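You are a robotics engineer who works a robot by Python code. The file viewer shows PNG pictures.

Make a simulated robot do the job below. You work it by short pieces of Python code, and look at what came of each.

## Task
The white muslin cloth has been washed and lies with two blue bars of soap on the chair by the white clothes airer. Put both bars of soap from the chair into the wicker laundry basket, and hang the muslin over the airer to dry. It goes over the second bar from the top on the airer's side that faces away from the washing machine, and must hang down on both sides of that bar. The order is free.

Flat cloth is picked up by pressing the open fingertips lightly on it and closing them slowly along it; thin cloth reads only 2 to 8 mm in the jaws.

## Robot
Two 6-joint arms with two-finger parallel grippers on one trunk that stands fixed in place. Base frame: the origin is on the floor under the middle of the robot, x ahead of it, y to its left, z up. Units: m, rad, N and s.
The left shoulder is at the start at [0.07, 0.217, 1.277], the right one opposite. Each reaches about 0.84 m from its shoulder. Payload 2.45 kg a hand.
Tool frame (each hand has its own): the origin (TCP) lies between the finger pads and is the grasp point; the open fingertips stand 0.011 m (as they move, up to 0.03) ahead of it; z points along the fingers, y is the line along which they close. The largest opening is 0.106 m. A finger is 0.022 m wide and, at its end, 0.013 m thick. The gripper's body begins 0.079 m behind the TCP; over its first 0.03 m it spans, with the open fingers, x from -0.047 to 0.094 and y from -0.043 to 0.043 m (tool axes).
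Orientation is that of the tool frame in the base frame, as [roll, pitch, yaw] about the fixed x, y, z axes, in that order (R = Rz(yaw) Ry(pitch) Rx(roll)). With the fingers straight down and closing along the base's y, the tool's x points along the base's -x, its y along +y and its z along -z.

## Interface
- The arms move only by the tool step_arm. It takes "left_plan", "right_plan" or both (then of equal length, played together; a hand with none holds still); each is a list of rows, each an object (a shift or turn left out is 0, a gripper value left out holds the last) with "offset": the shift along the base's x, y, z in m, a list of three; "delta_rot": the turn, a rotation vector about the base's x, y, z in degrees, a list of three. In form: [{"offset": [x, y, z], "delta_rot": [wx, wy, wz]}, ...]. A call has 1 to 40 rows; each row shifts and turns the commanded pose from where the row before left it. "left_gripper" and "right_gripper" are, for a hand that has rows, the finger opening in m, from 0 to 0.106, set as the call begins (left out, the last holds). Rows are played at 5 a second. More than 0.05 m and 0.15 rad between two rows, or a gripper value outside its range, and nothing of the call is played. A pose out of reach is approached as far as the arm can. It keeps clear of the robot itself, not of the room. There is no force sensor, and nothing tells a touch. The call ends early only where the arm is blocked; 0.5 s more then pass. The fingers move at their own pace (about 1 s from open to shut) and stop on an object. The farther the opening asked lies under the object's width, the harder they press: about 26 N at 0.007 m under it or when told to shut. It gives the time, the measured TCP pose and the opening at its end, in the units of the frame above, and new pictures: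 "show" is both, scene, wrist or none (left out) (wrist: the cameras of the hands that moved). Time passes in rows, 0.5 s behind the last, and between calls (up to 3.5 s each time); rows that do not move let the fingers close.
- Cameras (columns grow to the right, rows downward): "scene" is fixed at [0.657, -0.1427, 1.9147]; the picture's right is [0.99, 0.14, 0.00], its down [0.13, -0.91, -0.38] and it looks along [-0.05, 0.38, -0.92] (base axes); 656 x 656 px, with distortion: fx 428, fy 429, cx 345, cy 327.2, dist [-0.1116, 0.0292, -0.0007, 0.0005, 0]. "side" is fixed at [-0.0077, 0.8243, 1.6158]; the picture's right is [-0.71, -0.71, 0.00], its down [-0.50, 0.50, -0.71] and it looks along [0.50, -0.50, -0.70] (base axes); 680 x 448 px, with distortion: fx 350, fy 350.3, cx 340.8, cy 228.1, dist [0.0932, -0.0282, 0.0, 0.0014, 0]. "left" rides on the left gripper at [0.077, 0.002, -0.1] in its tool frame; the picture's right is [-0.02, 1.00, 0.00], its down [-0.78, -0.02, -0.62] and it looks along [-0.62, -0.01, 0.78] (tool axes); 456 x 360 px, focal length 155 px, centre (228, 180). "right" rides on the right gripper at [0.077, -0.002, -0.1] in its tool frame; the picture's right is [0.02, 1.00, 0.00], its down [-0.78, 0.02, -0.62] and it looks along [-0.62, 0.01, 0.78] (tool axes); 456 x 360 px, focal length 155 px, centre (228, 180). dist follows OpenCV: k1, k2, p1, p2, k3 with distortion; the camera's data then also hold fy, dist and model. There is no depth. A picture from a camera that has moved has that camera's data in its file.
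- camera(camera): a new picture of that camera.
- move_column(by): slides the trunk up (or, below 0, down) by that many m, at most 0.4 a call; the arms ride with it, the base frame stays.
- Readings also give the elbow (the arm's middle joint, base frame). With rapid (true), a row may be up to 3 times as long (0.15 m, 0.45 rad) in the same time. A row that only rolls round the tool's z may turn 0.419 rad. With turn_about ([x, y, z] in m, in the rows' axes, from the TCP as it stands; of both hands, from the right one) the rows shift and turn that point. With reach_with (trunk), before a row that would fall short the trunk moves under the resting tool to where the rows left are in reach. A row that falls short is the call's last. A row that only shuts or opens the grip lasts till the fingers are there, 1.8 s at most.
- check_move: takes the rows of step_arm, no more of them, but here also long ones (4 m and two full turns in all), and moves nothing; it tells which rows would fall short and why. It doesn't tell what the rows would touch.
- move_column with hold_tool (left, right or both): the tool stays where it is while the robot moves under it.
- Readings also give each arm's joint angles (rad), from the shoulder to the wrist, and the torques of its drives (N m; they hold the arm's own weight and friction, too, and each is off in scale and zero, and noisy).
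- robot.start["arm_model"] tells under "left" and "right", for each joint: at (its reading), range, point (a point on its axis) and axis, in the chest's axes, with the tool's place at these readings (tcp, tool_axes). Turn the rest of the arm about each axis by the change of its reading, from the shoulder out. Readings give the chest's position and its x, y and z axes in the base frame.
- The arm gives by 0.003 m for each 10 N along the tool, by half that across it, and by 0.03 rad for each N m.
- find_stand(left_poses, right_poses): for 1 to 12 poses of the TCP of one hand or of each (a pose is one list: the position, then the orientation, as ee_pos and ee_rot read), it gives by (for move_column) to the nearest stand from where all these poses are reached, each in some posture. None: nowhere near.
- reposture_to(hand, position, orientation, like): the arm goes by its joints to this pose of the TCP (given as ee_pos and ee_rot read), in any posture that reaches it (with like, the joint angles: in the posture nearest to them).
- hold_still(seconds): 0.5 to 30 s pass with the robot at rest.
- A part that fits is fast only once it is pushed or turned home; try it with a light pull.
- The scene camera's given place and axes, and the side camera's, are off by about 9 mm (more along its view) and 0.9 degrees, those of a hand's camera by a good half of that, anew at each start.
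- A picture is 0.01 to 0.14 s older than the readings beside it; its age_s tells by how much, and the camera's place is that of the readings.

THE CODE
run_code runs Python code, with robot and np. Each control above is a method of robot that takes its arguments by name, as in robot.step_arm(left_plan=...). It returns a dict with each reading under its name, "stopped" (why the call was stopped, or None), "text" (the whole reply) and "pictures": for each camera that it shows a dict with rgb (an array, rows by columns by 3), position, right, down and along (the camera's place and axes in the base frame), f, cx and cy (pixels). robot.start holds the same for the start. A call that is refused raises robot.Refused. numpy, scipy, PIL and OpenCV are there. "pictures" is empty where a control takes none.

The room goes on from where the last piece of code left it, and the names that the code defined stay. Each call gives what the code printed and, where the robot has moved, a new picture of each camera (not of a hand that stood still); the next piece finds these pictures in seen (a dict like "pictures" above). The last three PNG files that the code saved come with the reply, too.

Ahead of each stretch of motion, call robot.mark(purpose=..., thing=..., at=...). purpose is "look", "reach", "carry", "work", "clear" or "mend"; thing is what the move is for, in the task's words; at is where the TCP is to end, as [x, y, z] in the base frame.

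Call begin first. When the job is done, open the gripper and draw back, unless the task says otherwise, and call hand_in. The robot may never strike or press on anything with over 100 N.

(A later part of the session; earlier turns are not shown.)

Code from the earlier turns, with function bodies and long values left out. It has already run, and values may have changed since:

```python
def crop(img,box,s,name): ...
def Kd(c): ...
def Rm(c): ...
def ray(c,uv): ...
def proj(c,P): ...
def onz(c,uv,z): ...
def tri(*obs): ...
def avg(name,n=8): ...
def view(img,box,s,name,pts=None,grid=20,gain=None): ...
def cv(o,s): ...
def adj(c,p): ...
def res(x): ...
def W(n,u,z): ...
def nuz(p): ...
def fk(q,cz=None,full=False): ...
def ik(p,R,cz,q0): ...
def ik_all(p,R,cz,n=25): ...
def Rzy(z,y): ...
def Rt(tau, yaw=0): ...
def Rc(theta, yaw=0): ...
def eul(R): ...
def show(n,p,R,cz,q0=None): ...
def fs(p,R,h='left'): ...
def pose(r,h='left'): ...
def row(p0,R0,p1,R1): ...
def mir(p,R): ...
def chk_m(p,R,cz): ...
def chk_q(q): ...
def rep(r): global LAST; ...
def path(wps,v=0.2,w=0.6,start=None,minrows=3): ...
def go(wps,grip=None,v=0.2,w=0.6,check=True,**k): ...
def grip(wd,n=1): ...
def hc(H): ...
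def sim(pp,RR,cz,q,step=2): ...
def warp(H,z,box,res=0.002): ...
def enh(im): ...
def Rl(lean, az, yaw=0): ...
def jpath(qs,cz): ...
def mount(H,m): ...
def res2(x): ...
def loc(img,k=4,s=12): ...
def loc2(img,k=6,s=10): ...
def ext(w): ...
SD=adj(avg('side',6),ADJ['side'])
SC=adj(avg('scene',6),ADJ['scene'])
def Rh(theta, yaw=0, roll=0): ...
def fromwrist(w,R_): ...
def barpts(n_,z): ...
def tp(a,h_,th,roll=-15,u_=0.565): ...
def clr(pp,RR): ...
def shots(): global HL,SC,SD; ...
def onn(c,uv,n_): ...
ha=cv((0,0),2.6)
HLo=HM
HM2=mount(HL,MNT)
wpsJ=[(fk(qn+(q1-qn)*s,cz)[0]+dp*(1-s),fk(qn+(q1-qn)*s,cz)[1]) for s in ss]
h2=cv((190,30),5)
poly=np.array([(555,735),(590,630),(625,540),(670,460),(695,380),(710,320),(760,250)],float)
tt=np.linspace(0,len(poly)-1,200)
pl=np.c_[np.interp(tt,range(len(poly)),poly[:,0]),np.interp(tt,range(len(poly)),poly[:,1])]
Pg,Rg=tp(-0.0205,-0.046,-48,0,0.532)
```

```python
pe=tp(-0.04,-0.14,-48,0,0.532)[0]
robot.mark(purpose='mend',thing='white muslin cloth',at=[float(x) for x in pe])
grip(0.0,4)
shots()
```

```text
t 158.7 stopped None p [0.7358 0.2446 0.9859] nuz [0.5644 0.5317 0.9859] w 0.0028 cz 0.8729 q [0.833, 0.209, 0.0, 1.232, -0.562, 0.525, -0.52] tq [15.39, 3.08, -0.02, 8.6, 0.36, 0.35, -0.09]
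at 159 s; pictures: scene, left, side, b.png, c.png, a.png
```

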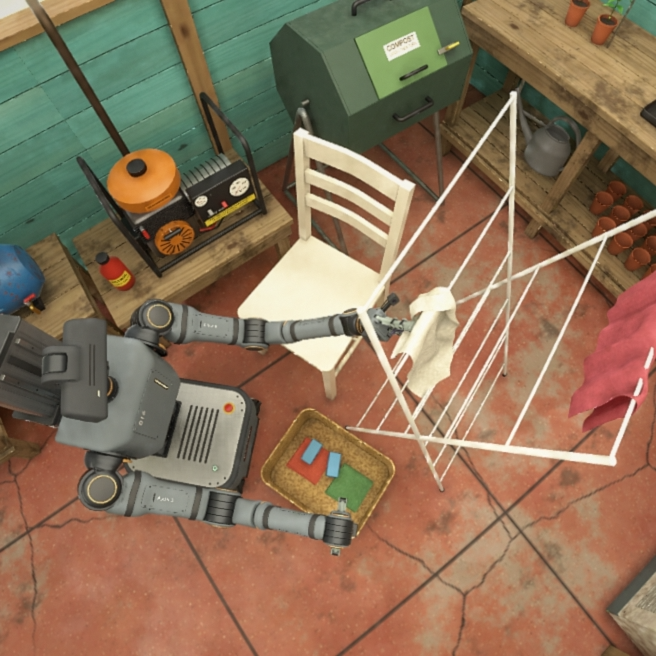

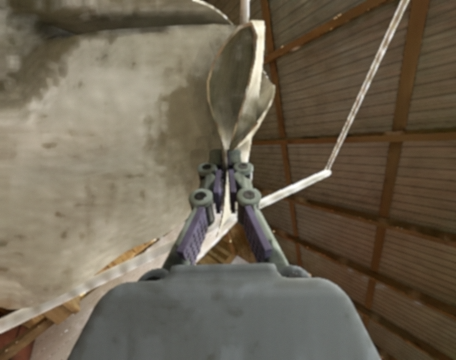

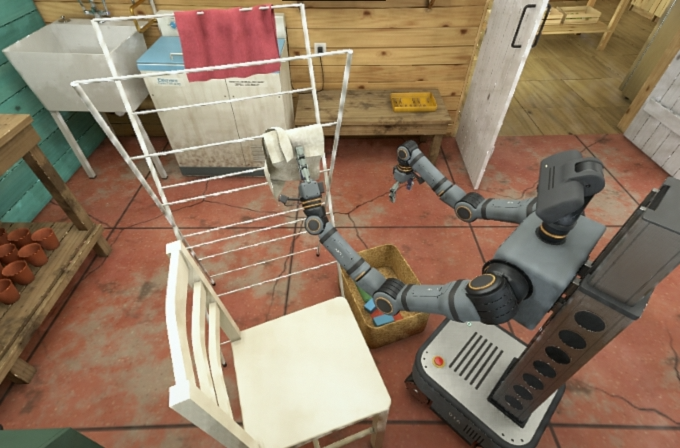

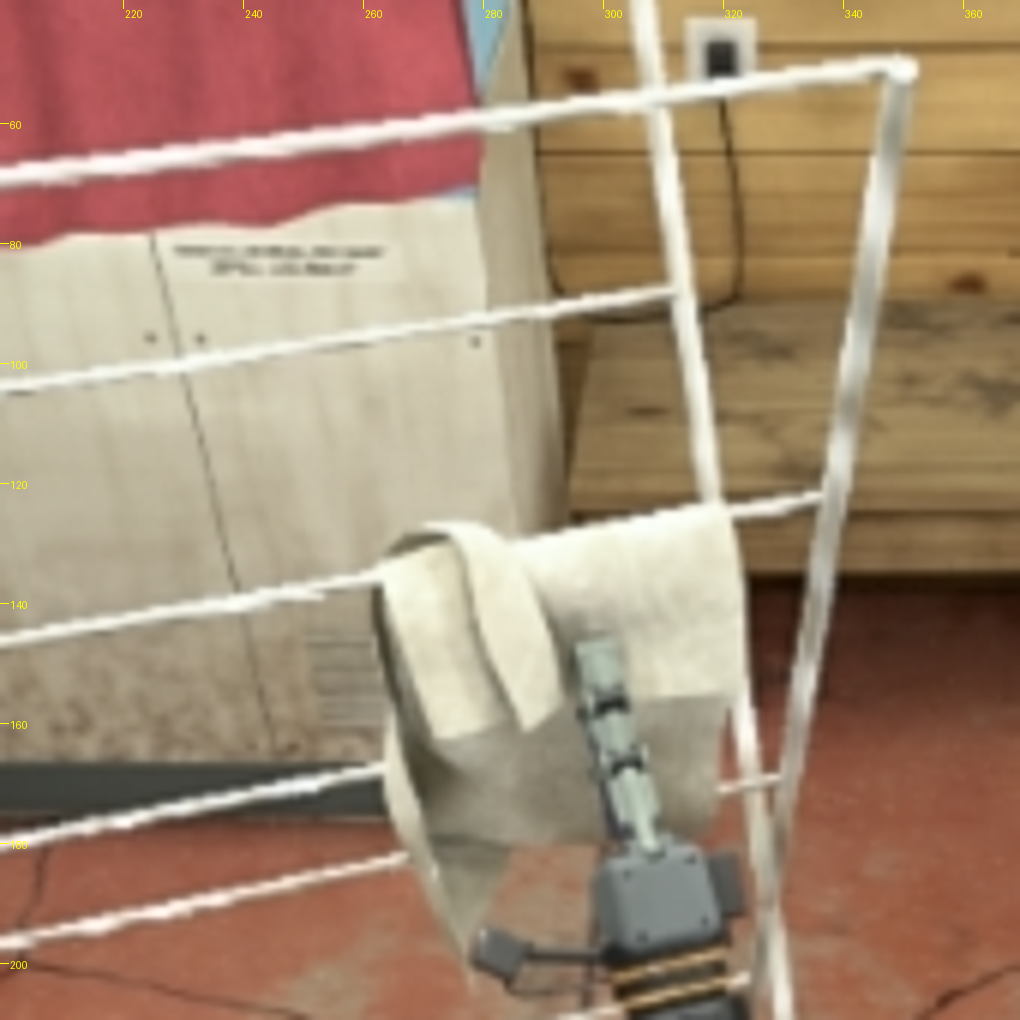

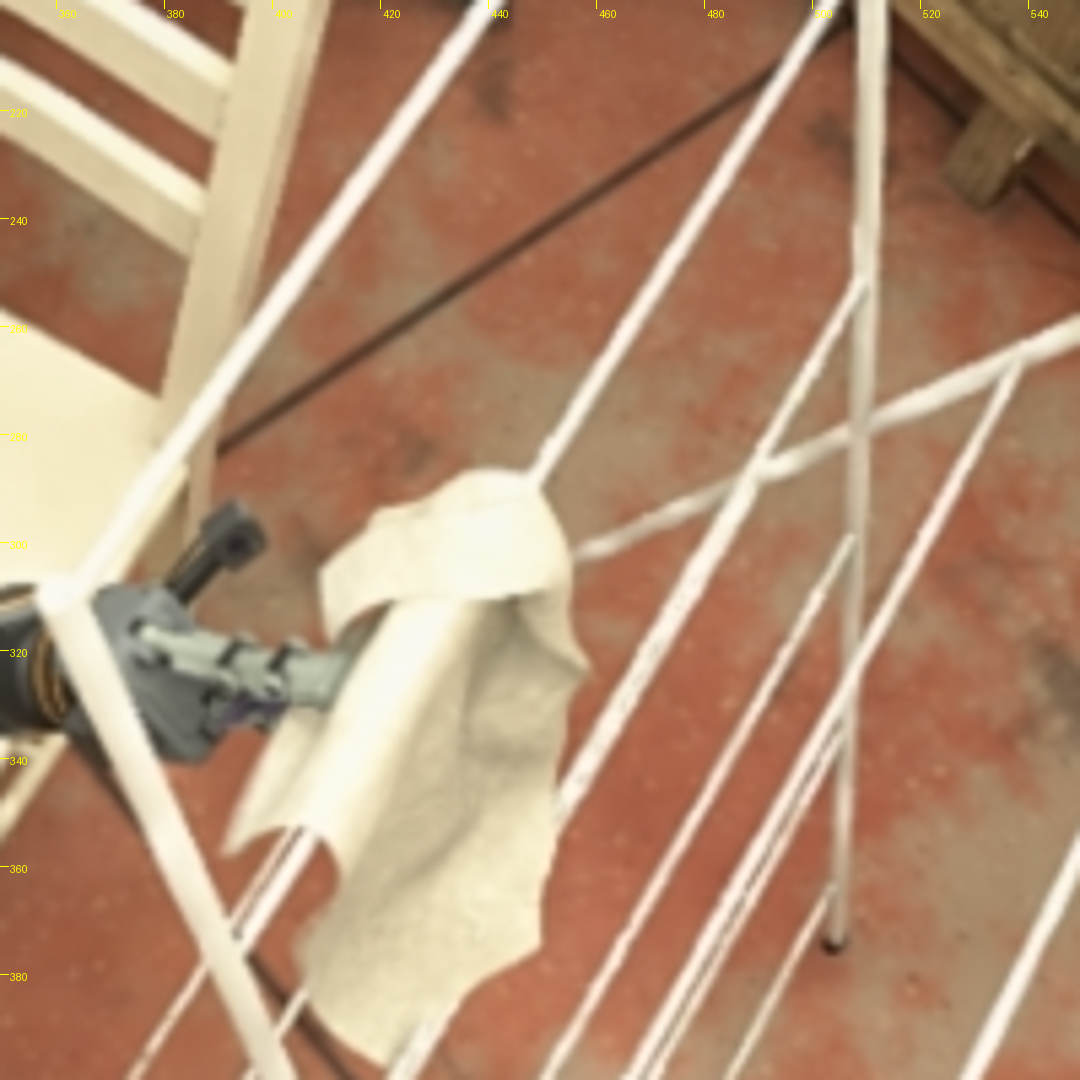

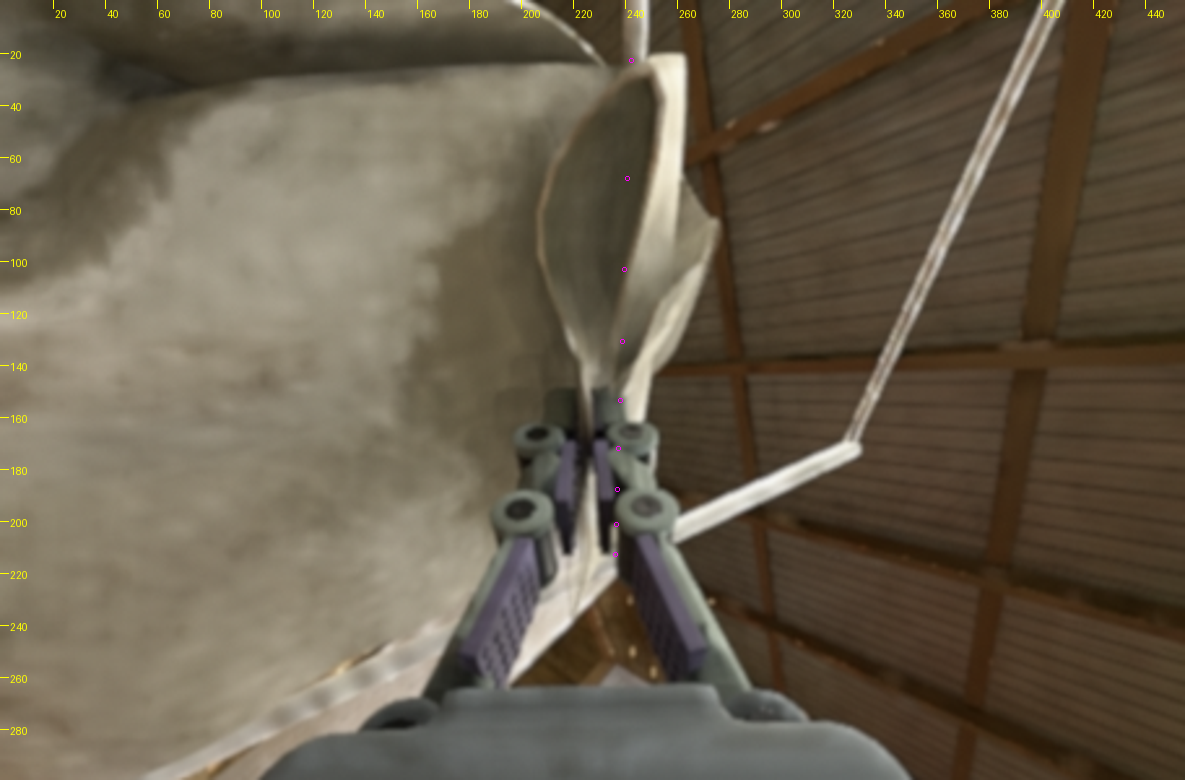

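```python
go([tp(-0.03,-0.093,-48,0,0.532)],v=0.04)
shots()
```

```text
8 rows; err [ 0.0004 -0.0005  0.0006]
t 165.0 stopped None p [0.7277 0.2484 0.9408] nuz [0.5555 0.5317 0.9408] w 0.0019 cz 0.8728 q [0.738, 0.218, 0.0, 1.243, -0.457, 0.588, -0.623] tq [14.35, 3.14, -0.18, 8.49, 0.33, 0.35, -0.05]
at 166 s; pictures: scene, left, side, b.png, c.png, a.png
```

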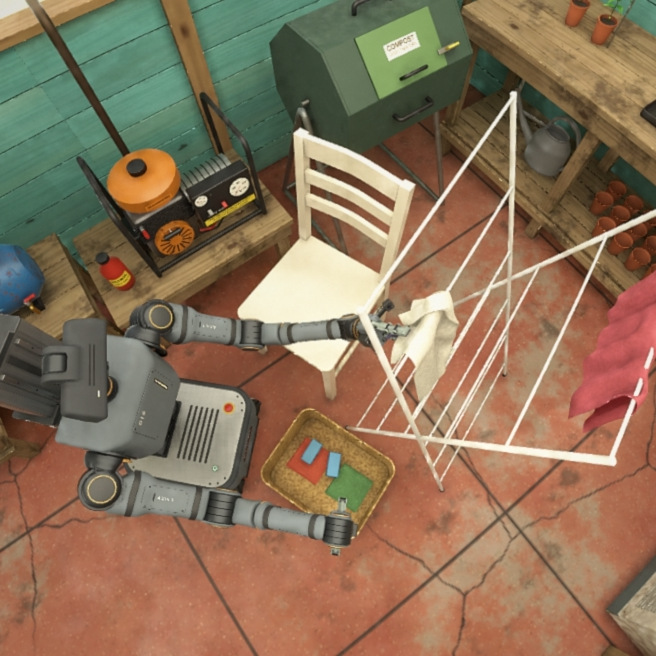

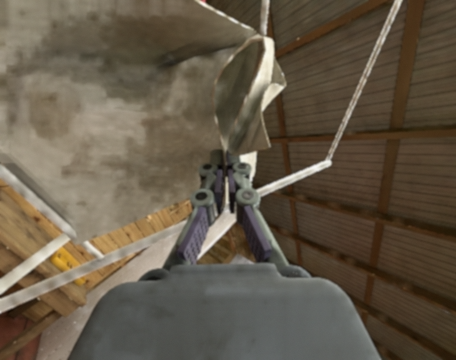

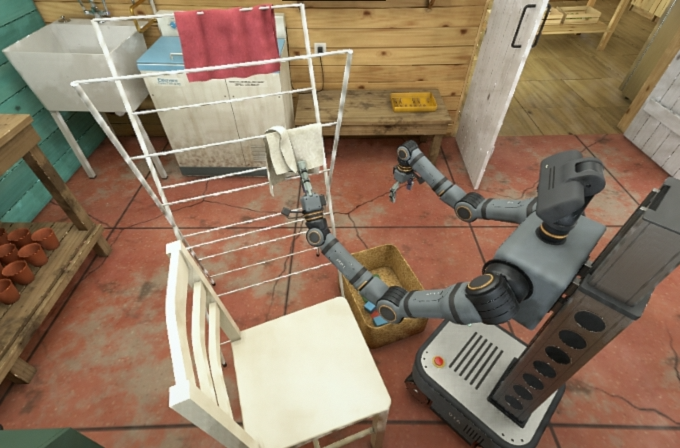

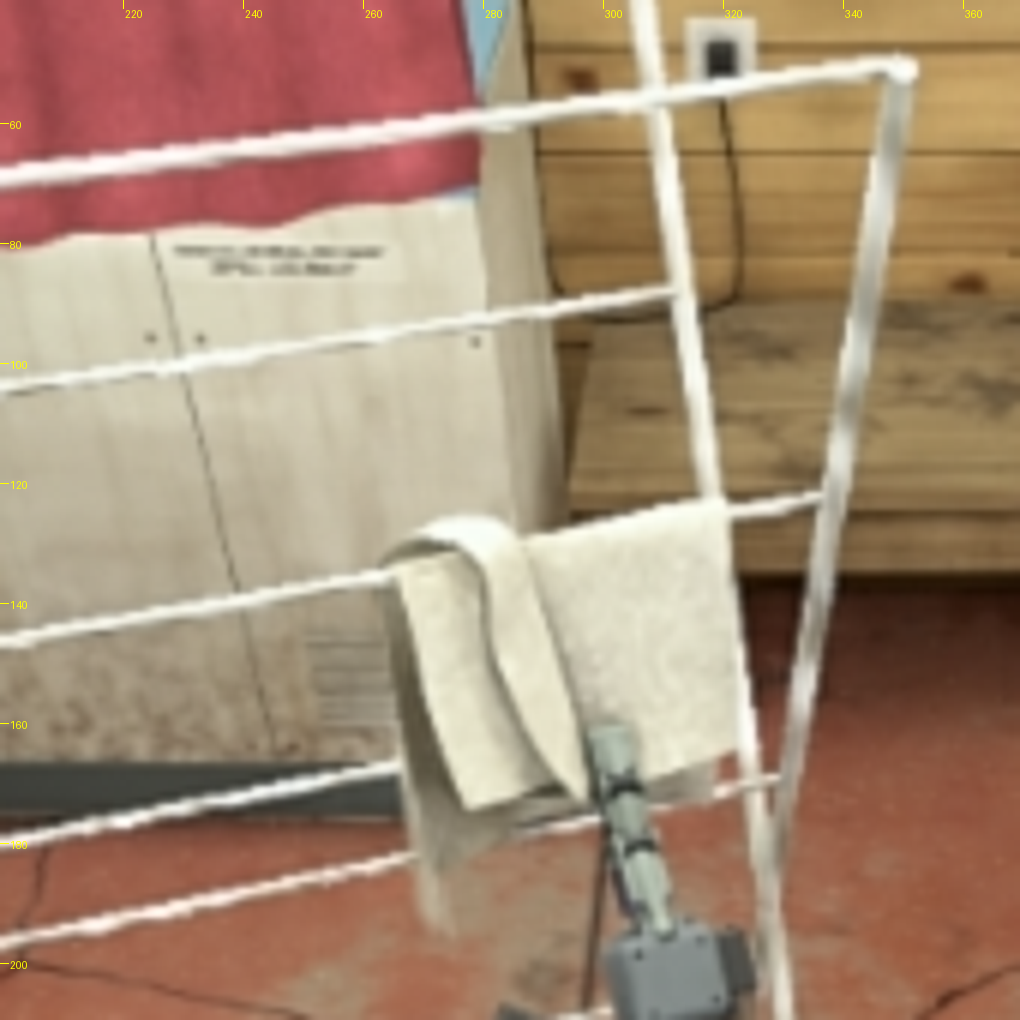

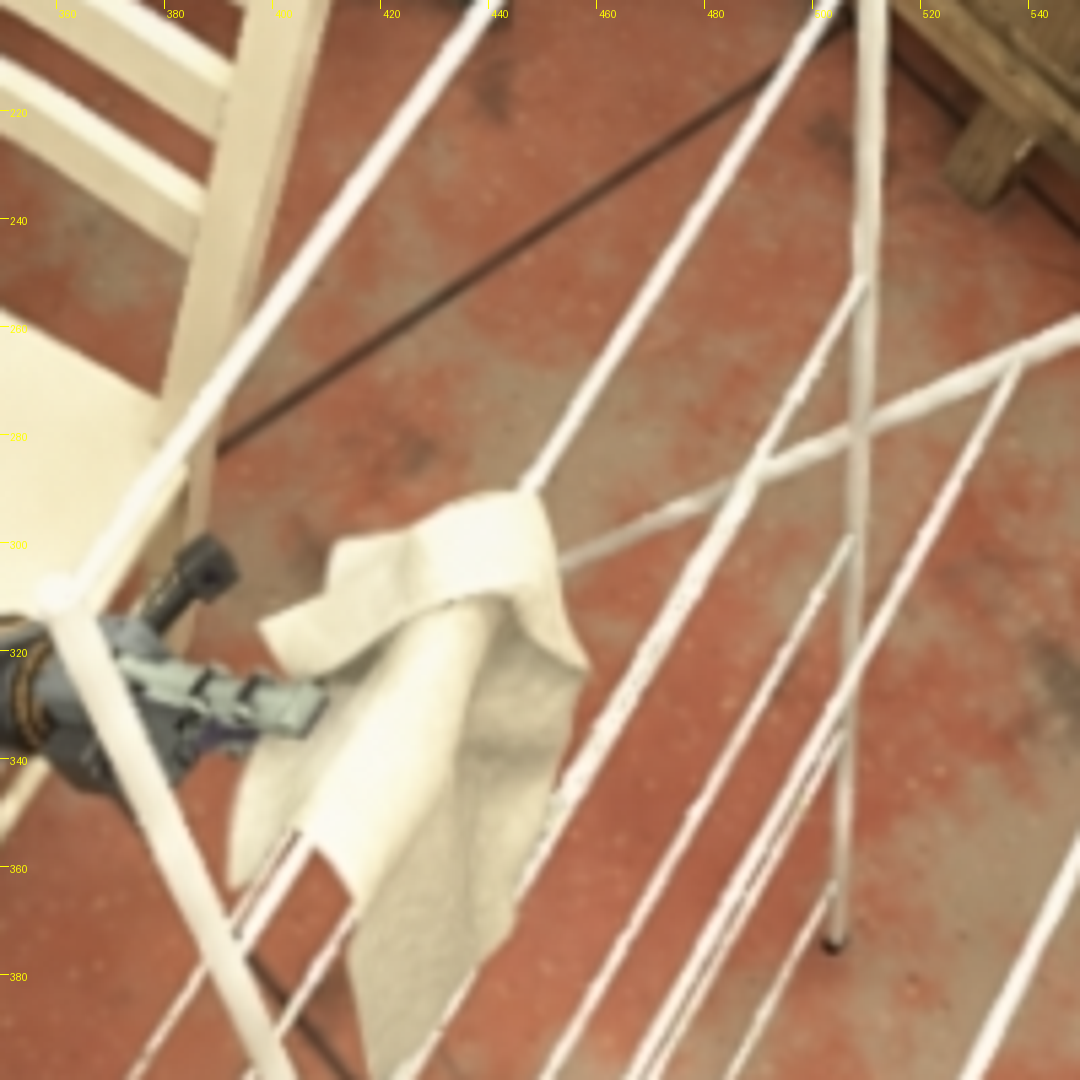

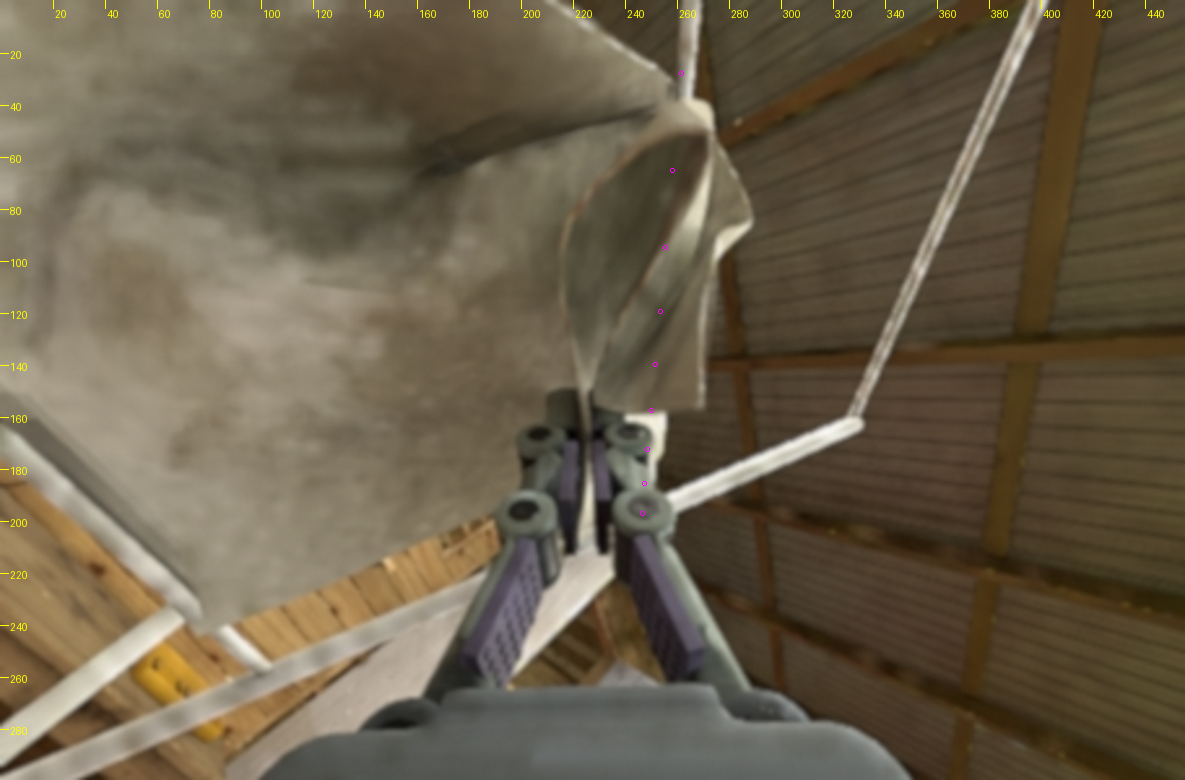

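```python
go([tp(-0.04,-0.148,-48,0,0.532)],v=0.04)
shots()
```

```text
10 rows; err [-0.0051 -0.006   0.0205]
t 171.4 stopped None p [0.7131 0.2471 0.9057] nuz [0.5428 0.5244 0.9057] w 0.0039 cz 0.8739 q [0.684, 0.211, 0.0, 1.19, -0.347, 0.719, -0.752] tq [-3.88, 5.82, 0.11, -7.32, -1.36, -2.81, -0.03]
at 172 s; pictures: scene, left, side, b.png, c.png, a.png
```

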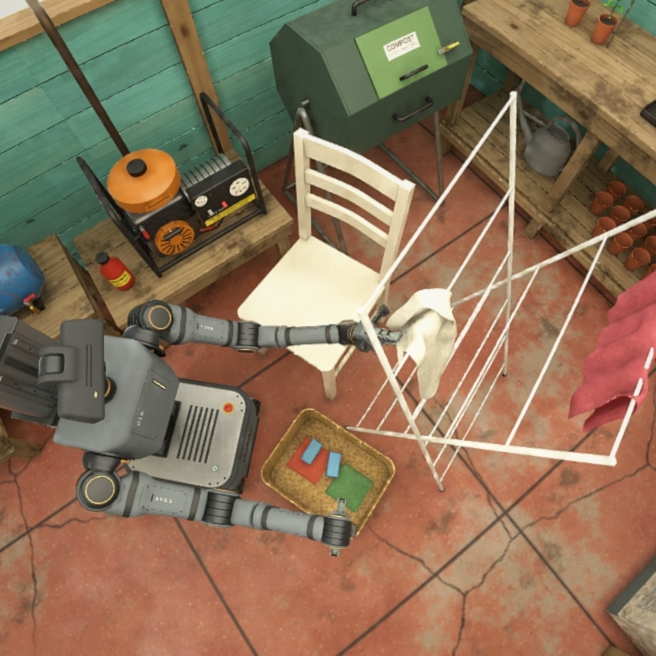

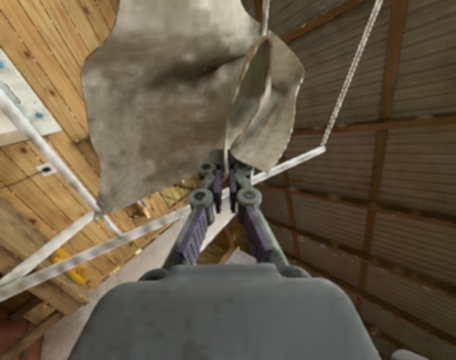

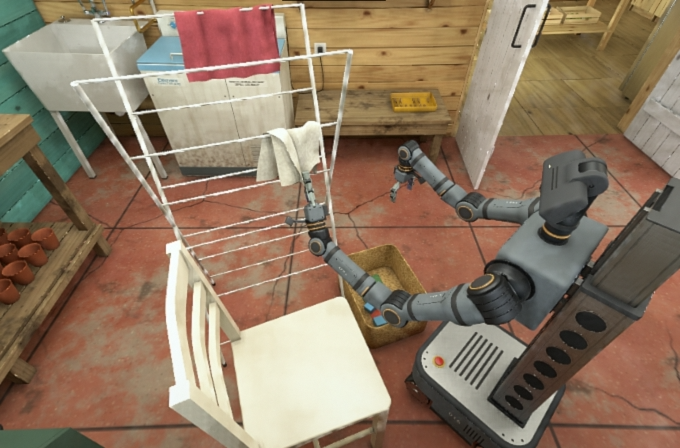

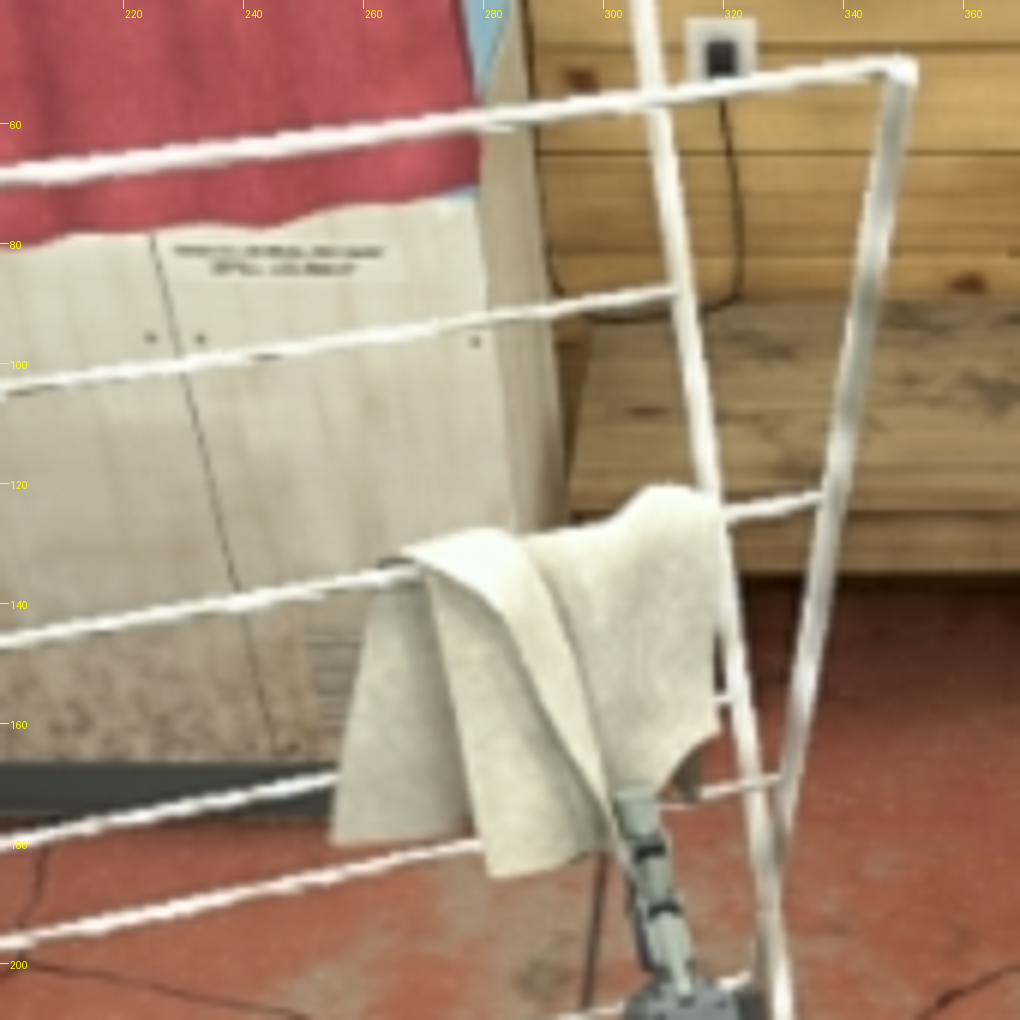

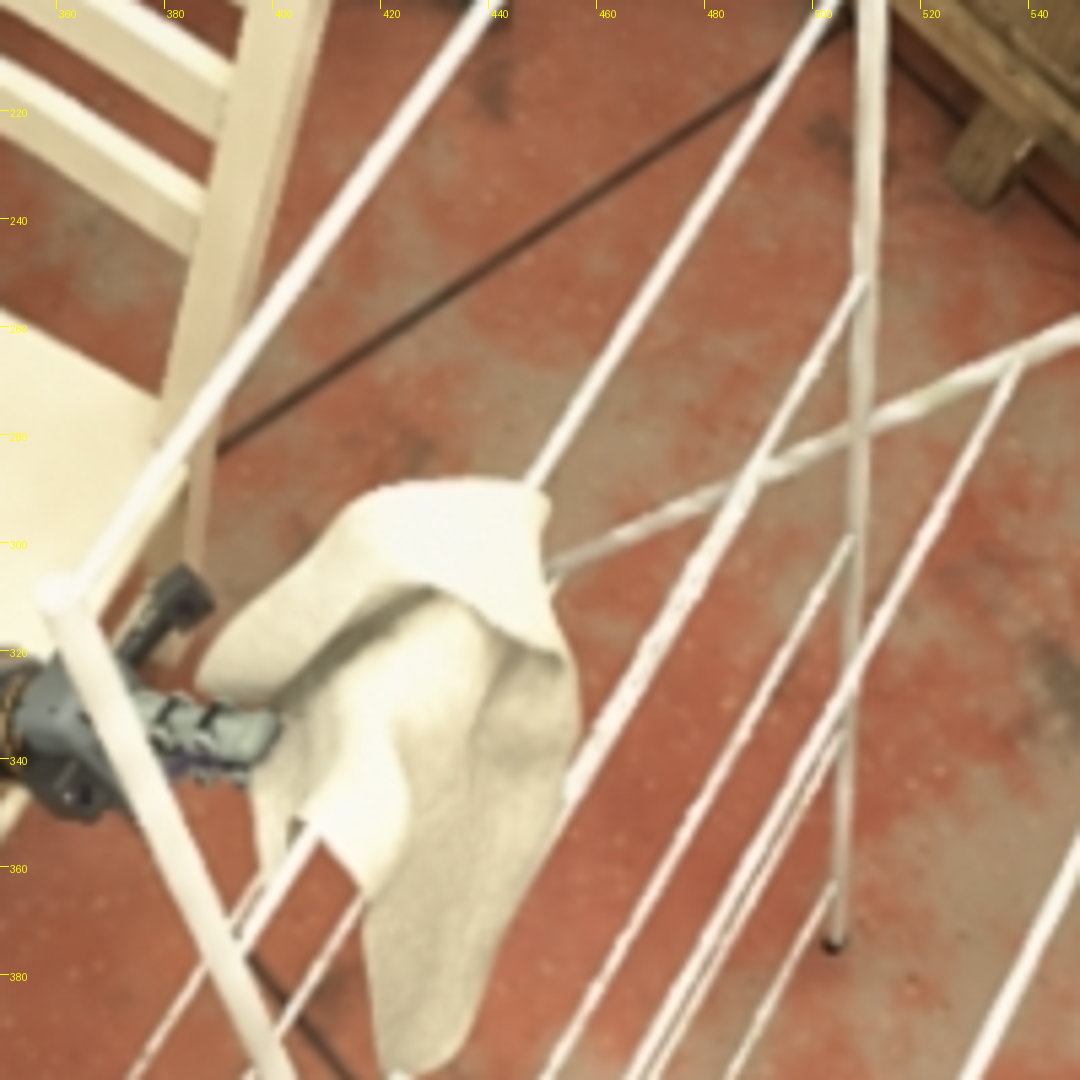

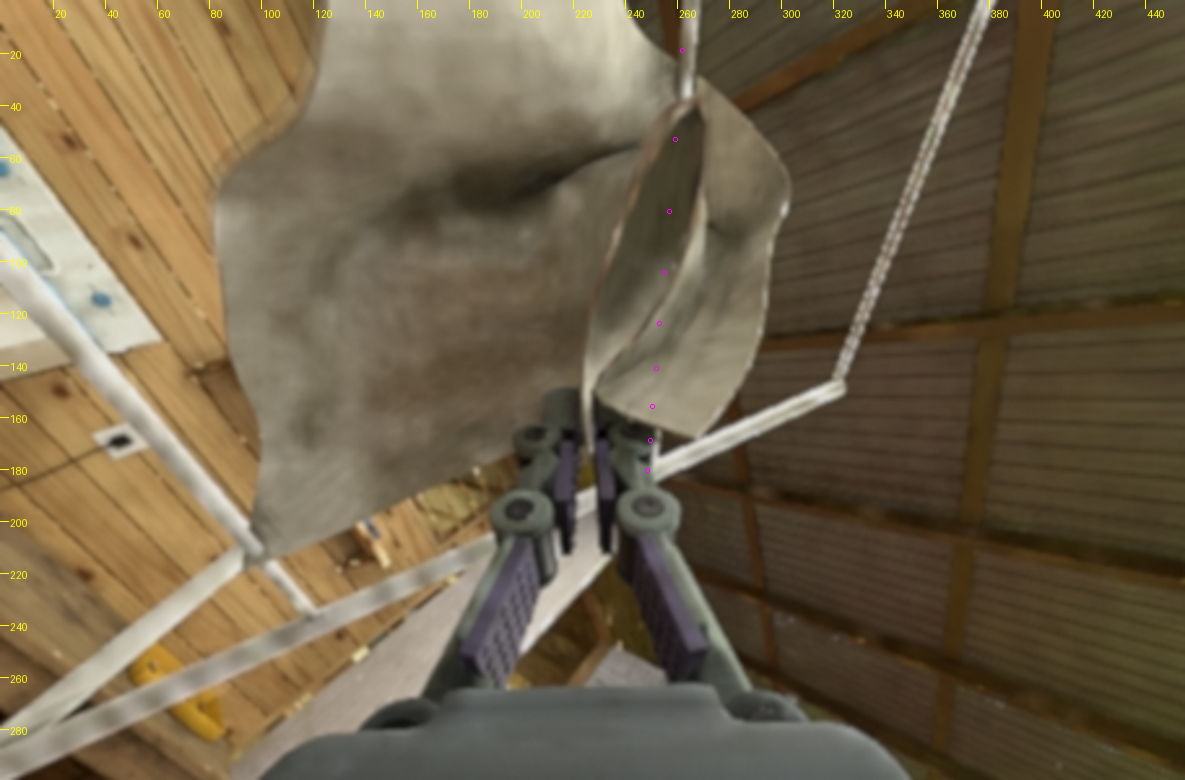

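```python
print(LAST['text'])
view(SD['rgb'],(245,105,345,205),10,'b.png');view(SC['rgb'],(370,270,480,410),8,'c.png')
```

```text
time_s: 171.4
left_ee_pos: [0.7131, 0.2471, 0.9057]
left_ee_rot: [0.685, -0.018, 1.129]
left_width: 0.0039
left_joint angles: [0.684, 0.211, 0.0, 1.19, -0.347, 0.719, -0.752]
left_joint torques: [-3.88, 5.82, 0.11, -7.32, -1.36, -2.81, -0.03]
left_elbow: [0.2767, 0.2778, 0.6686]
right_ee_pos: [0.6387, -0.2173, 0.6208]
right_ee_rot: [3.139, 0.001, -3.141]
right_width: 0.1059
right_joint angles: [0.981, 0.0, 0.0, 1.016, -0.002, -1.997, 0.0]
right_joint torques: [27.04, 2.09, 1.63, 7.36, -0.28, -0.06, 0.17]
right_elbow: [0.3319, -0.2194, 0.7316]
left joints allow a turn about the tool's z of: [2.269, -3.665]
trunk travel left (down, up): [-0.345, 0.595]
chest position: [-0.0008, -0.0017, 0.8739]
chest axes: [[1.0, -0.0001, 0.001], [0.0001, 1.0, 0.0025], [-0.001, -0.0025, 1.0]]
at 172 s; pictures: b.png, c.png
```

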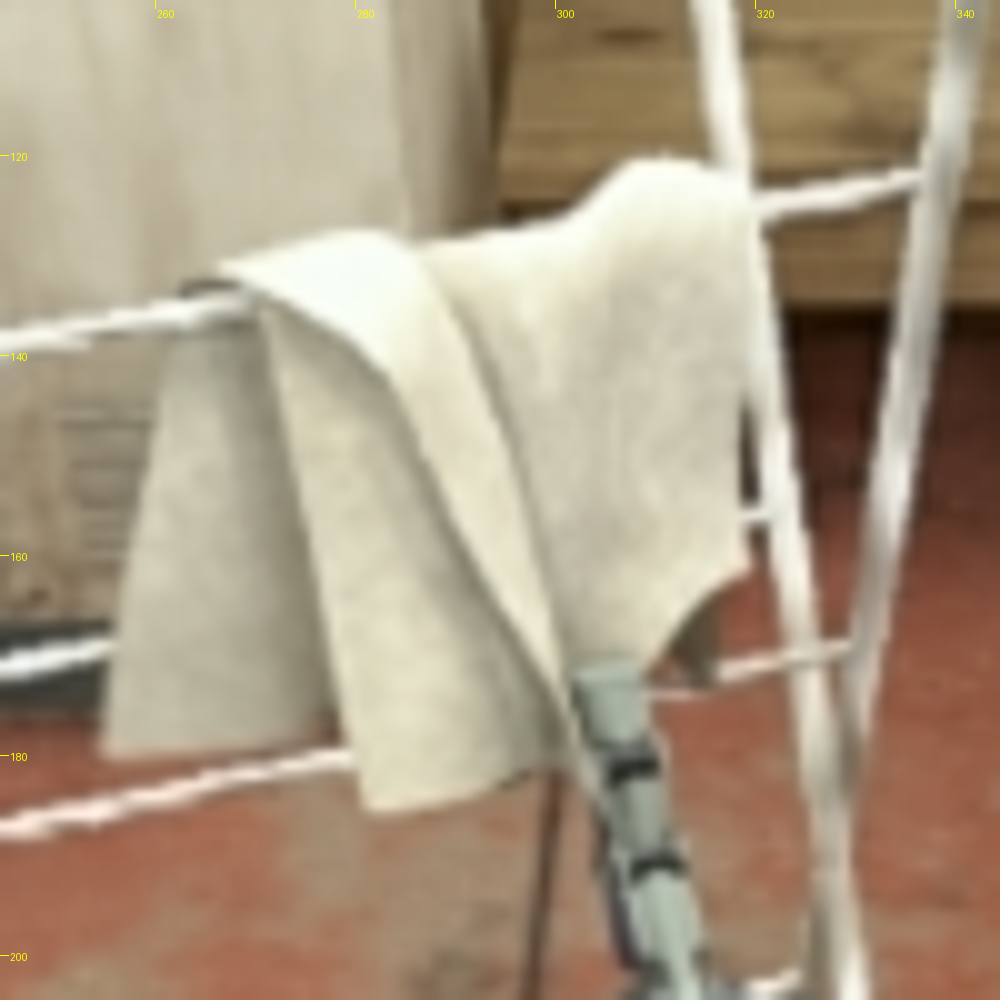

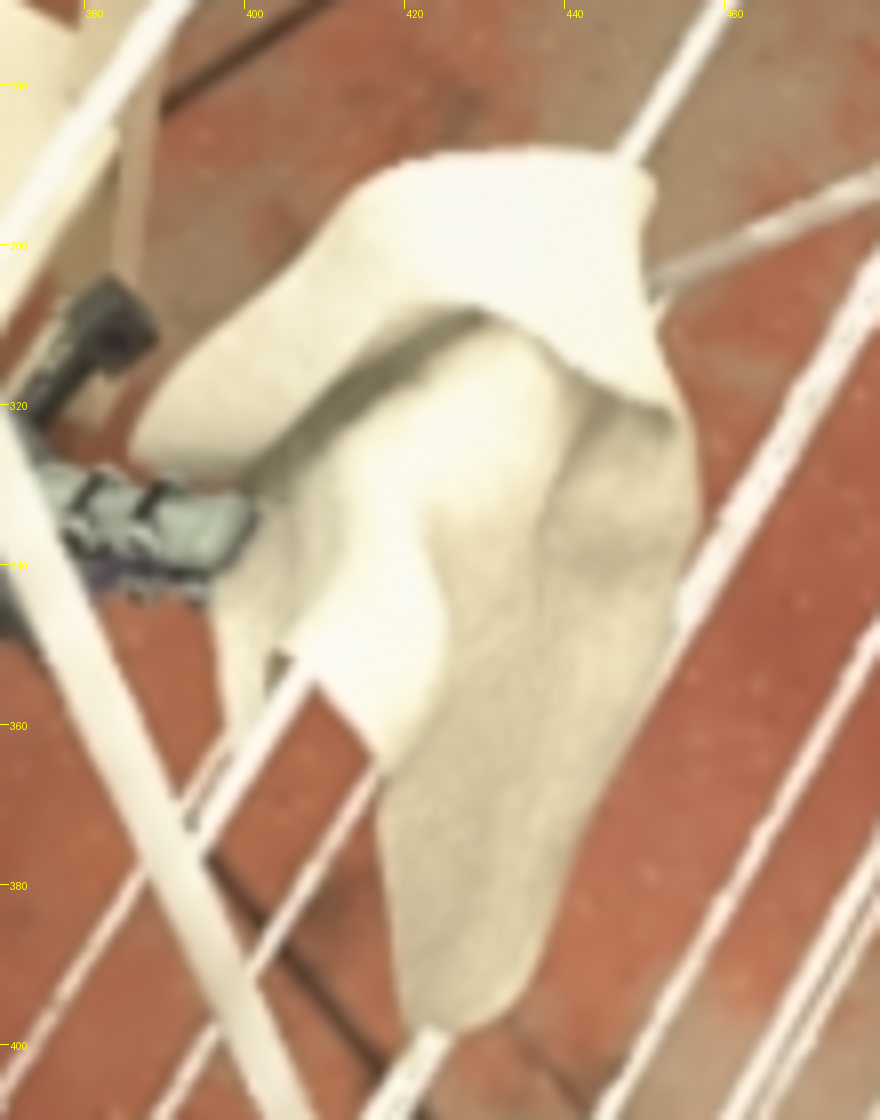

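```python
q=np.array(LAST['left_joint angles']); p,Rt,js=fk(q,0.8739,True)
J=[]
for i in range(7):
    dq=q.copy();dq[i]+=1e-4; J.append((fk(dq,0.8739)[0]-p)/1e-4)
J=np.array(J)
dt=np.array([-3.88,5.82,0.11,-7.32,-1.36,-2.81,-0.03])-np.array([13.5,3.14,-0.18,8.4,0.33,0.35,-0.05])
F=np.linalg.lstsq(J,-dt,rcond=None)[0]; print('force on hand',F.round(1),nuz(F))
c0=tp(-0.04,-0.148,-48,0,0.532); c1=tp(-0.036,-0.112,-48,0,0.532)
robot.mark(purpose='mend',thing='white muslin cloth',at=[float(x) for x in c1[0]])
go([c1],v=0.05,start=c0)
shots()
```

```text
force on hand [-8.4 -8.5 27.5] [ -4.0258 -11.2688  27.5039]
6 rows; err [-0.0016 -0.0007  0.0025]
t 173.6 stopped None p [0.7202 0.2508 0.9237] nuz [0.5477 0.5307 0.9237] w 0.0019 cz 0.872 q [0.698, 0.223, 0.0, 1.248, -0.41, 0.625, -0.674] tq [12.57, 4.41, 0.18, 7.31, 0.17, -0.1, 0.02]
at 174 s; pictures: scene, left, side, b.png, c.png, a.png
```

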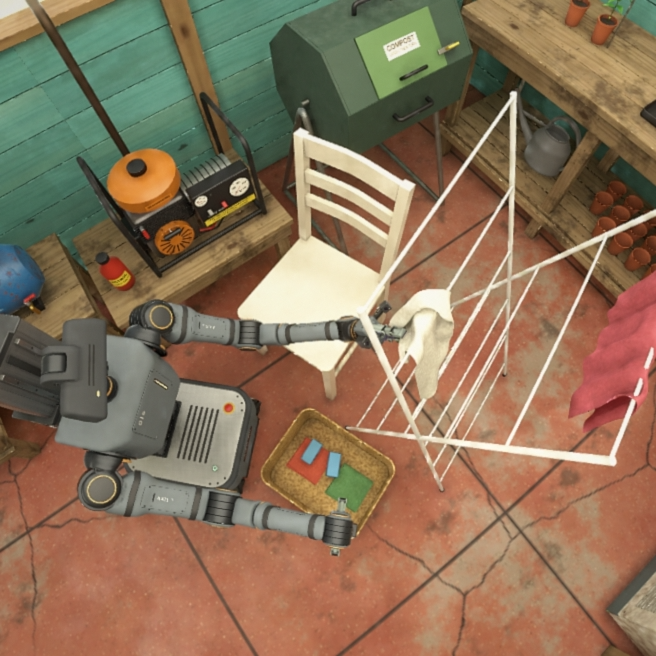

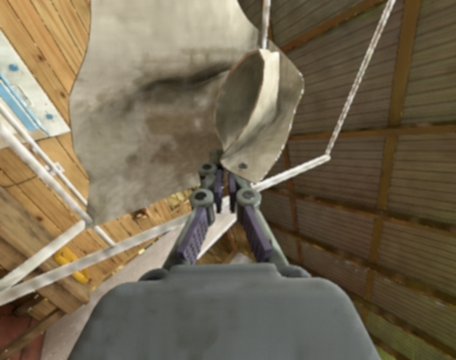

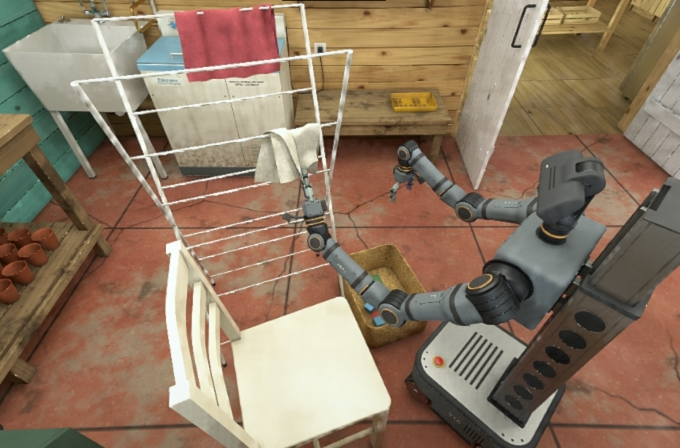

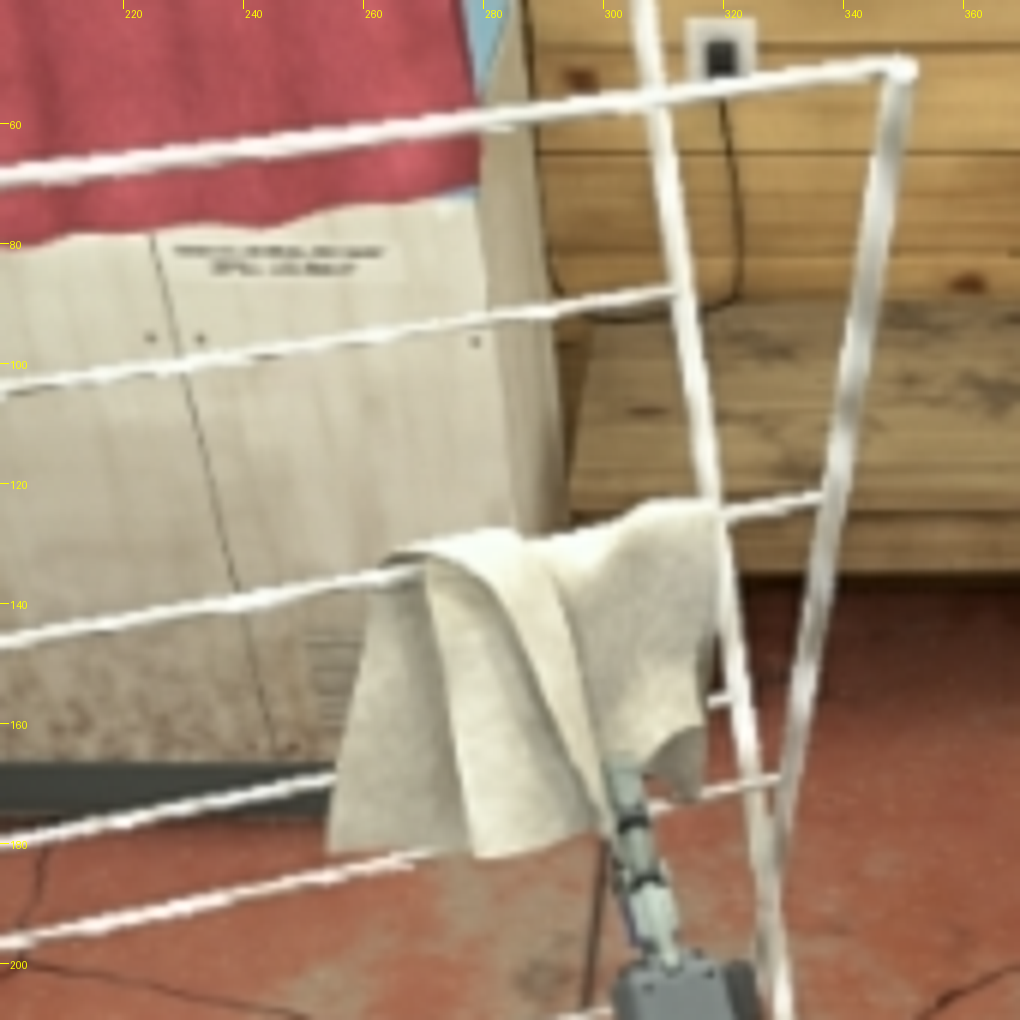

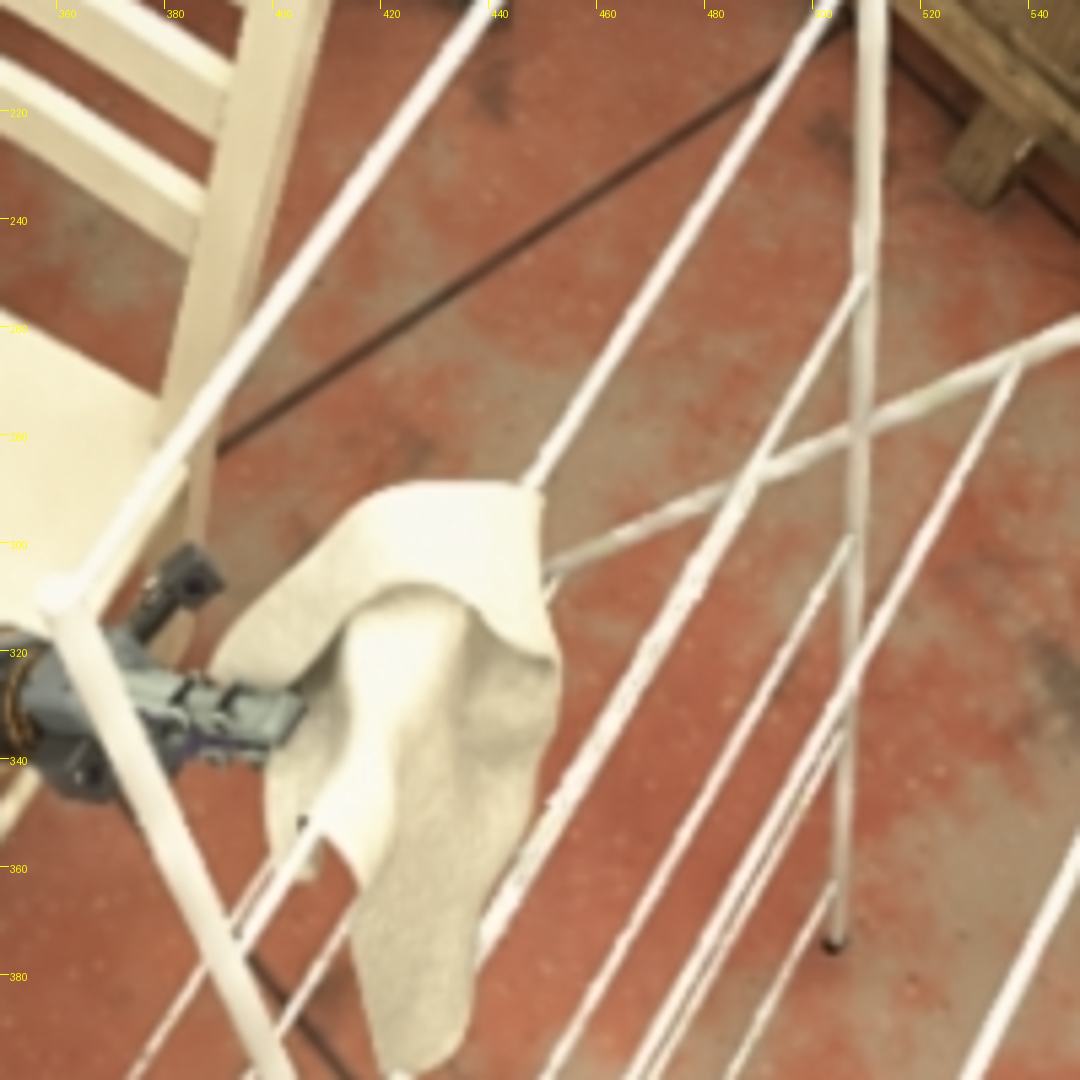

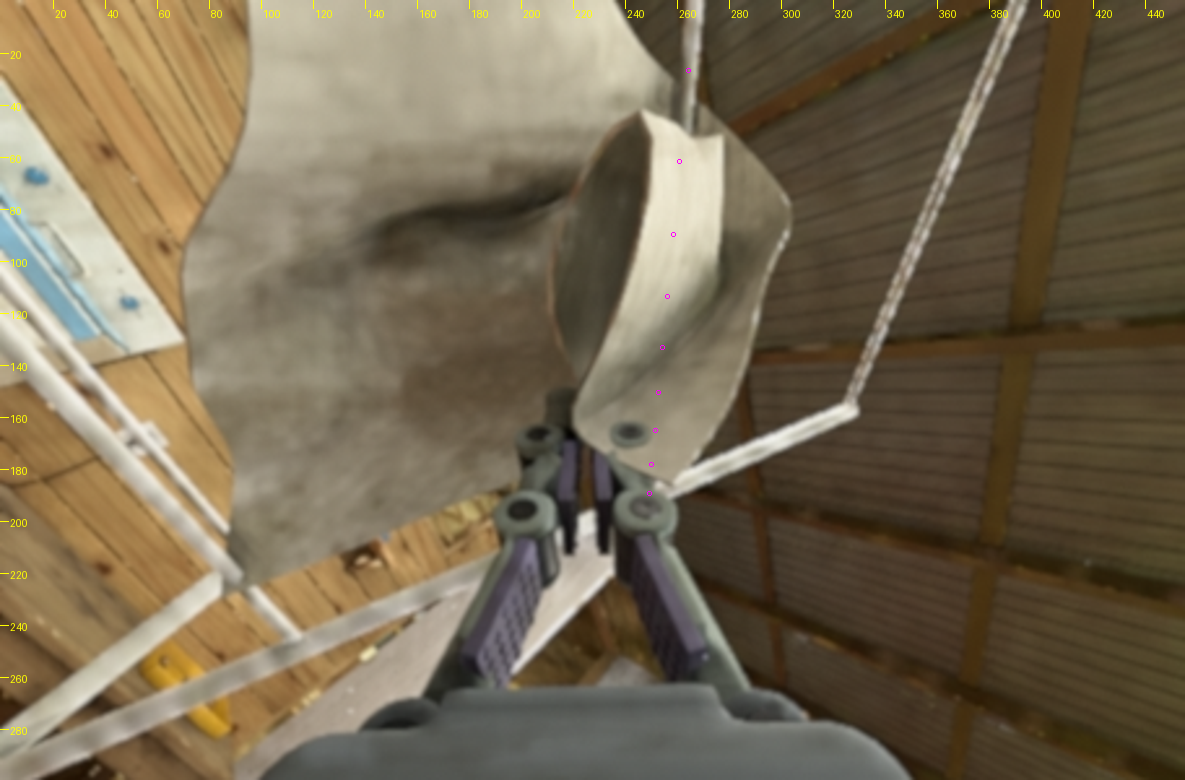

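```python
c2=(c1[0]-c1[1][:,2]*0.085,c1[1])
robot.mark(purpose='clear',thing='white muslin cloth',at=[float(x) for x in c2[0]])
rows,pp,RR=path([c2],0.06,0.6,start=c1)
rows=[{'offset':[0,0,0]}]*3+rows
t=robot.check_move(left_plan=rows)['text']; print(t)
if t.startswith('every'):
    r=robot.step_arm(left_plan=rows,left_gripper=0.04); rep(r); print((pose(r)[0]-c2[0]).round(4))
    shots()
```

```text
every row is in reach
t 177.6 stopped None p [0.6694 0.2753 0.8578] nuz [0.4913 0.5316 0.8578] w 0.0397 cz 0.8722 q [0.45, 0.321, 0.0, 1.412, -0.223, 0.675, -0.771] tq [12.23, 6.99, 0.09, 9.46, 0.45, 0.54, -0.1]
[-0.0008 -0.0001 -0.0002]
at 178 s; pictures: scene, left, side, b.png, c.png, a.png
```

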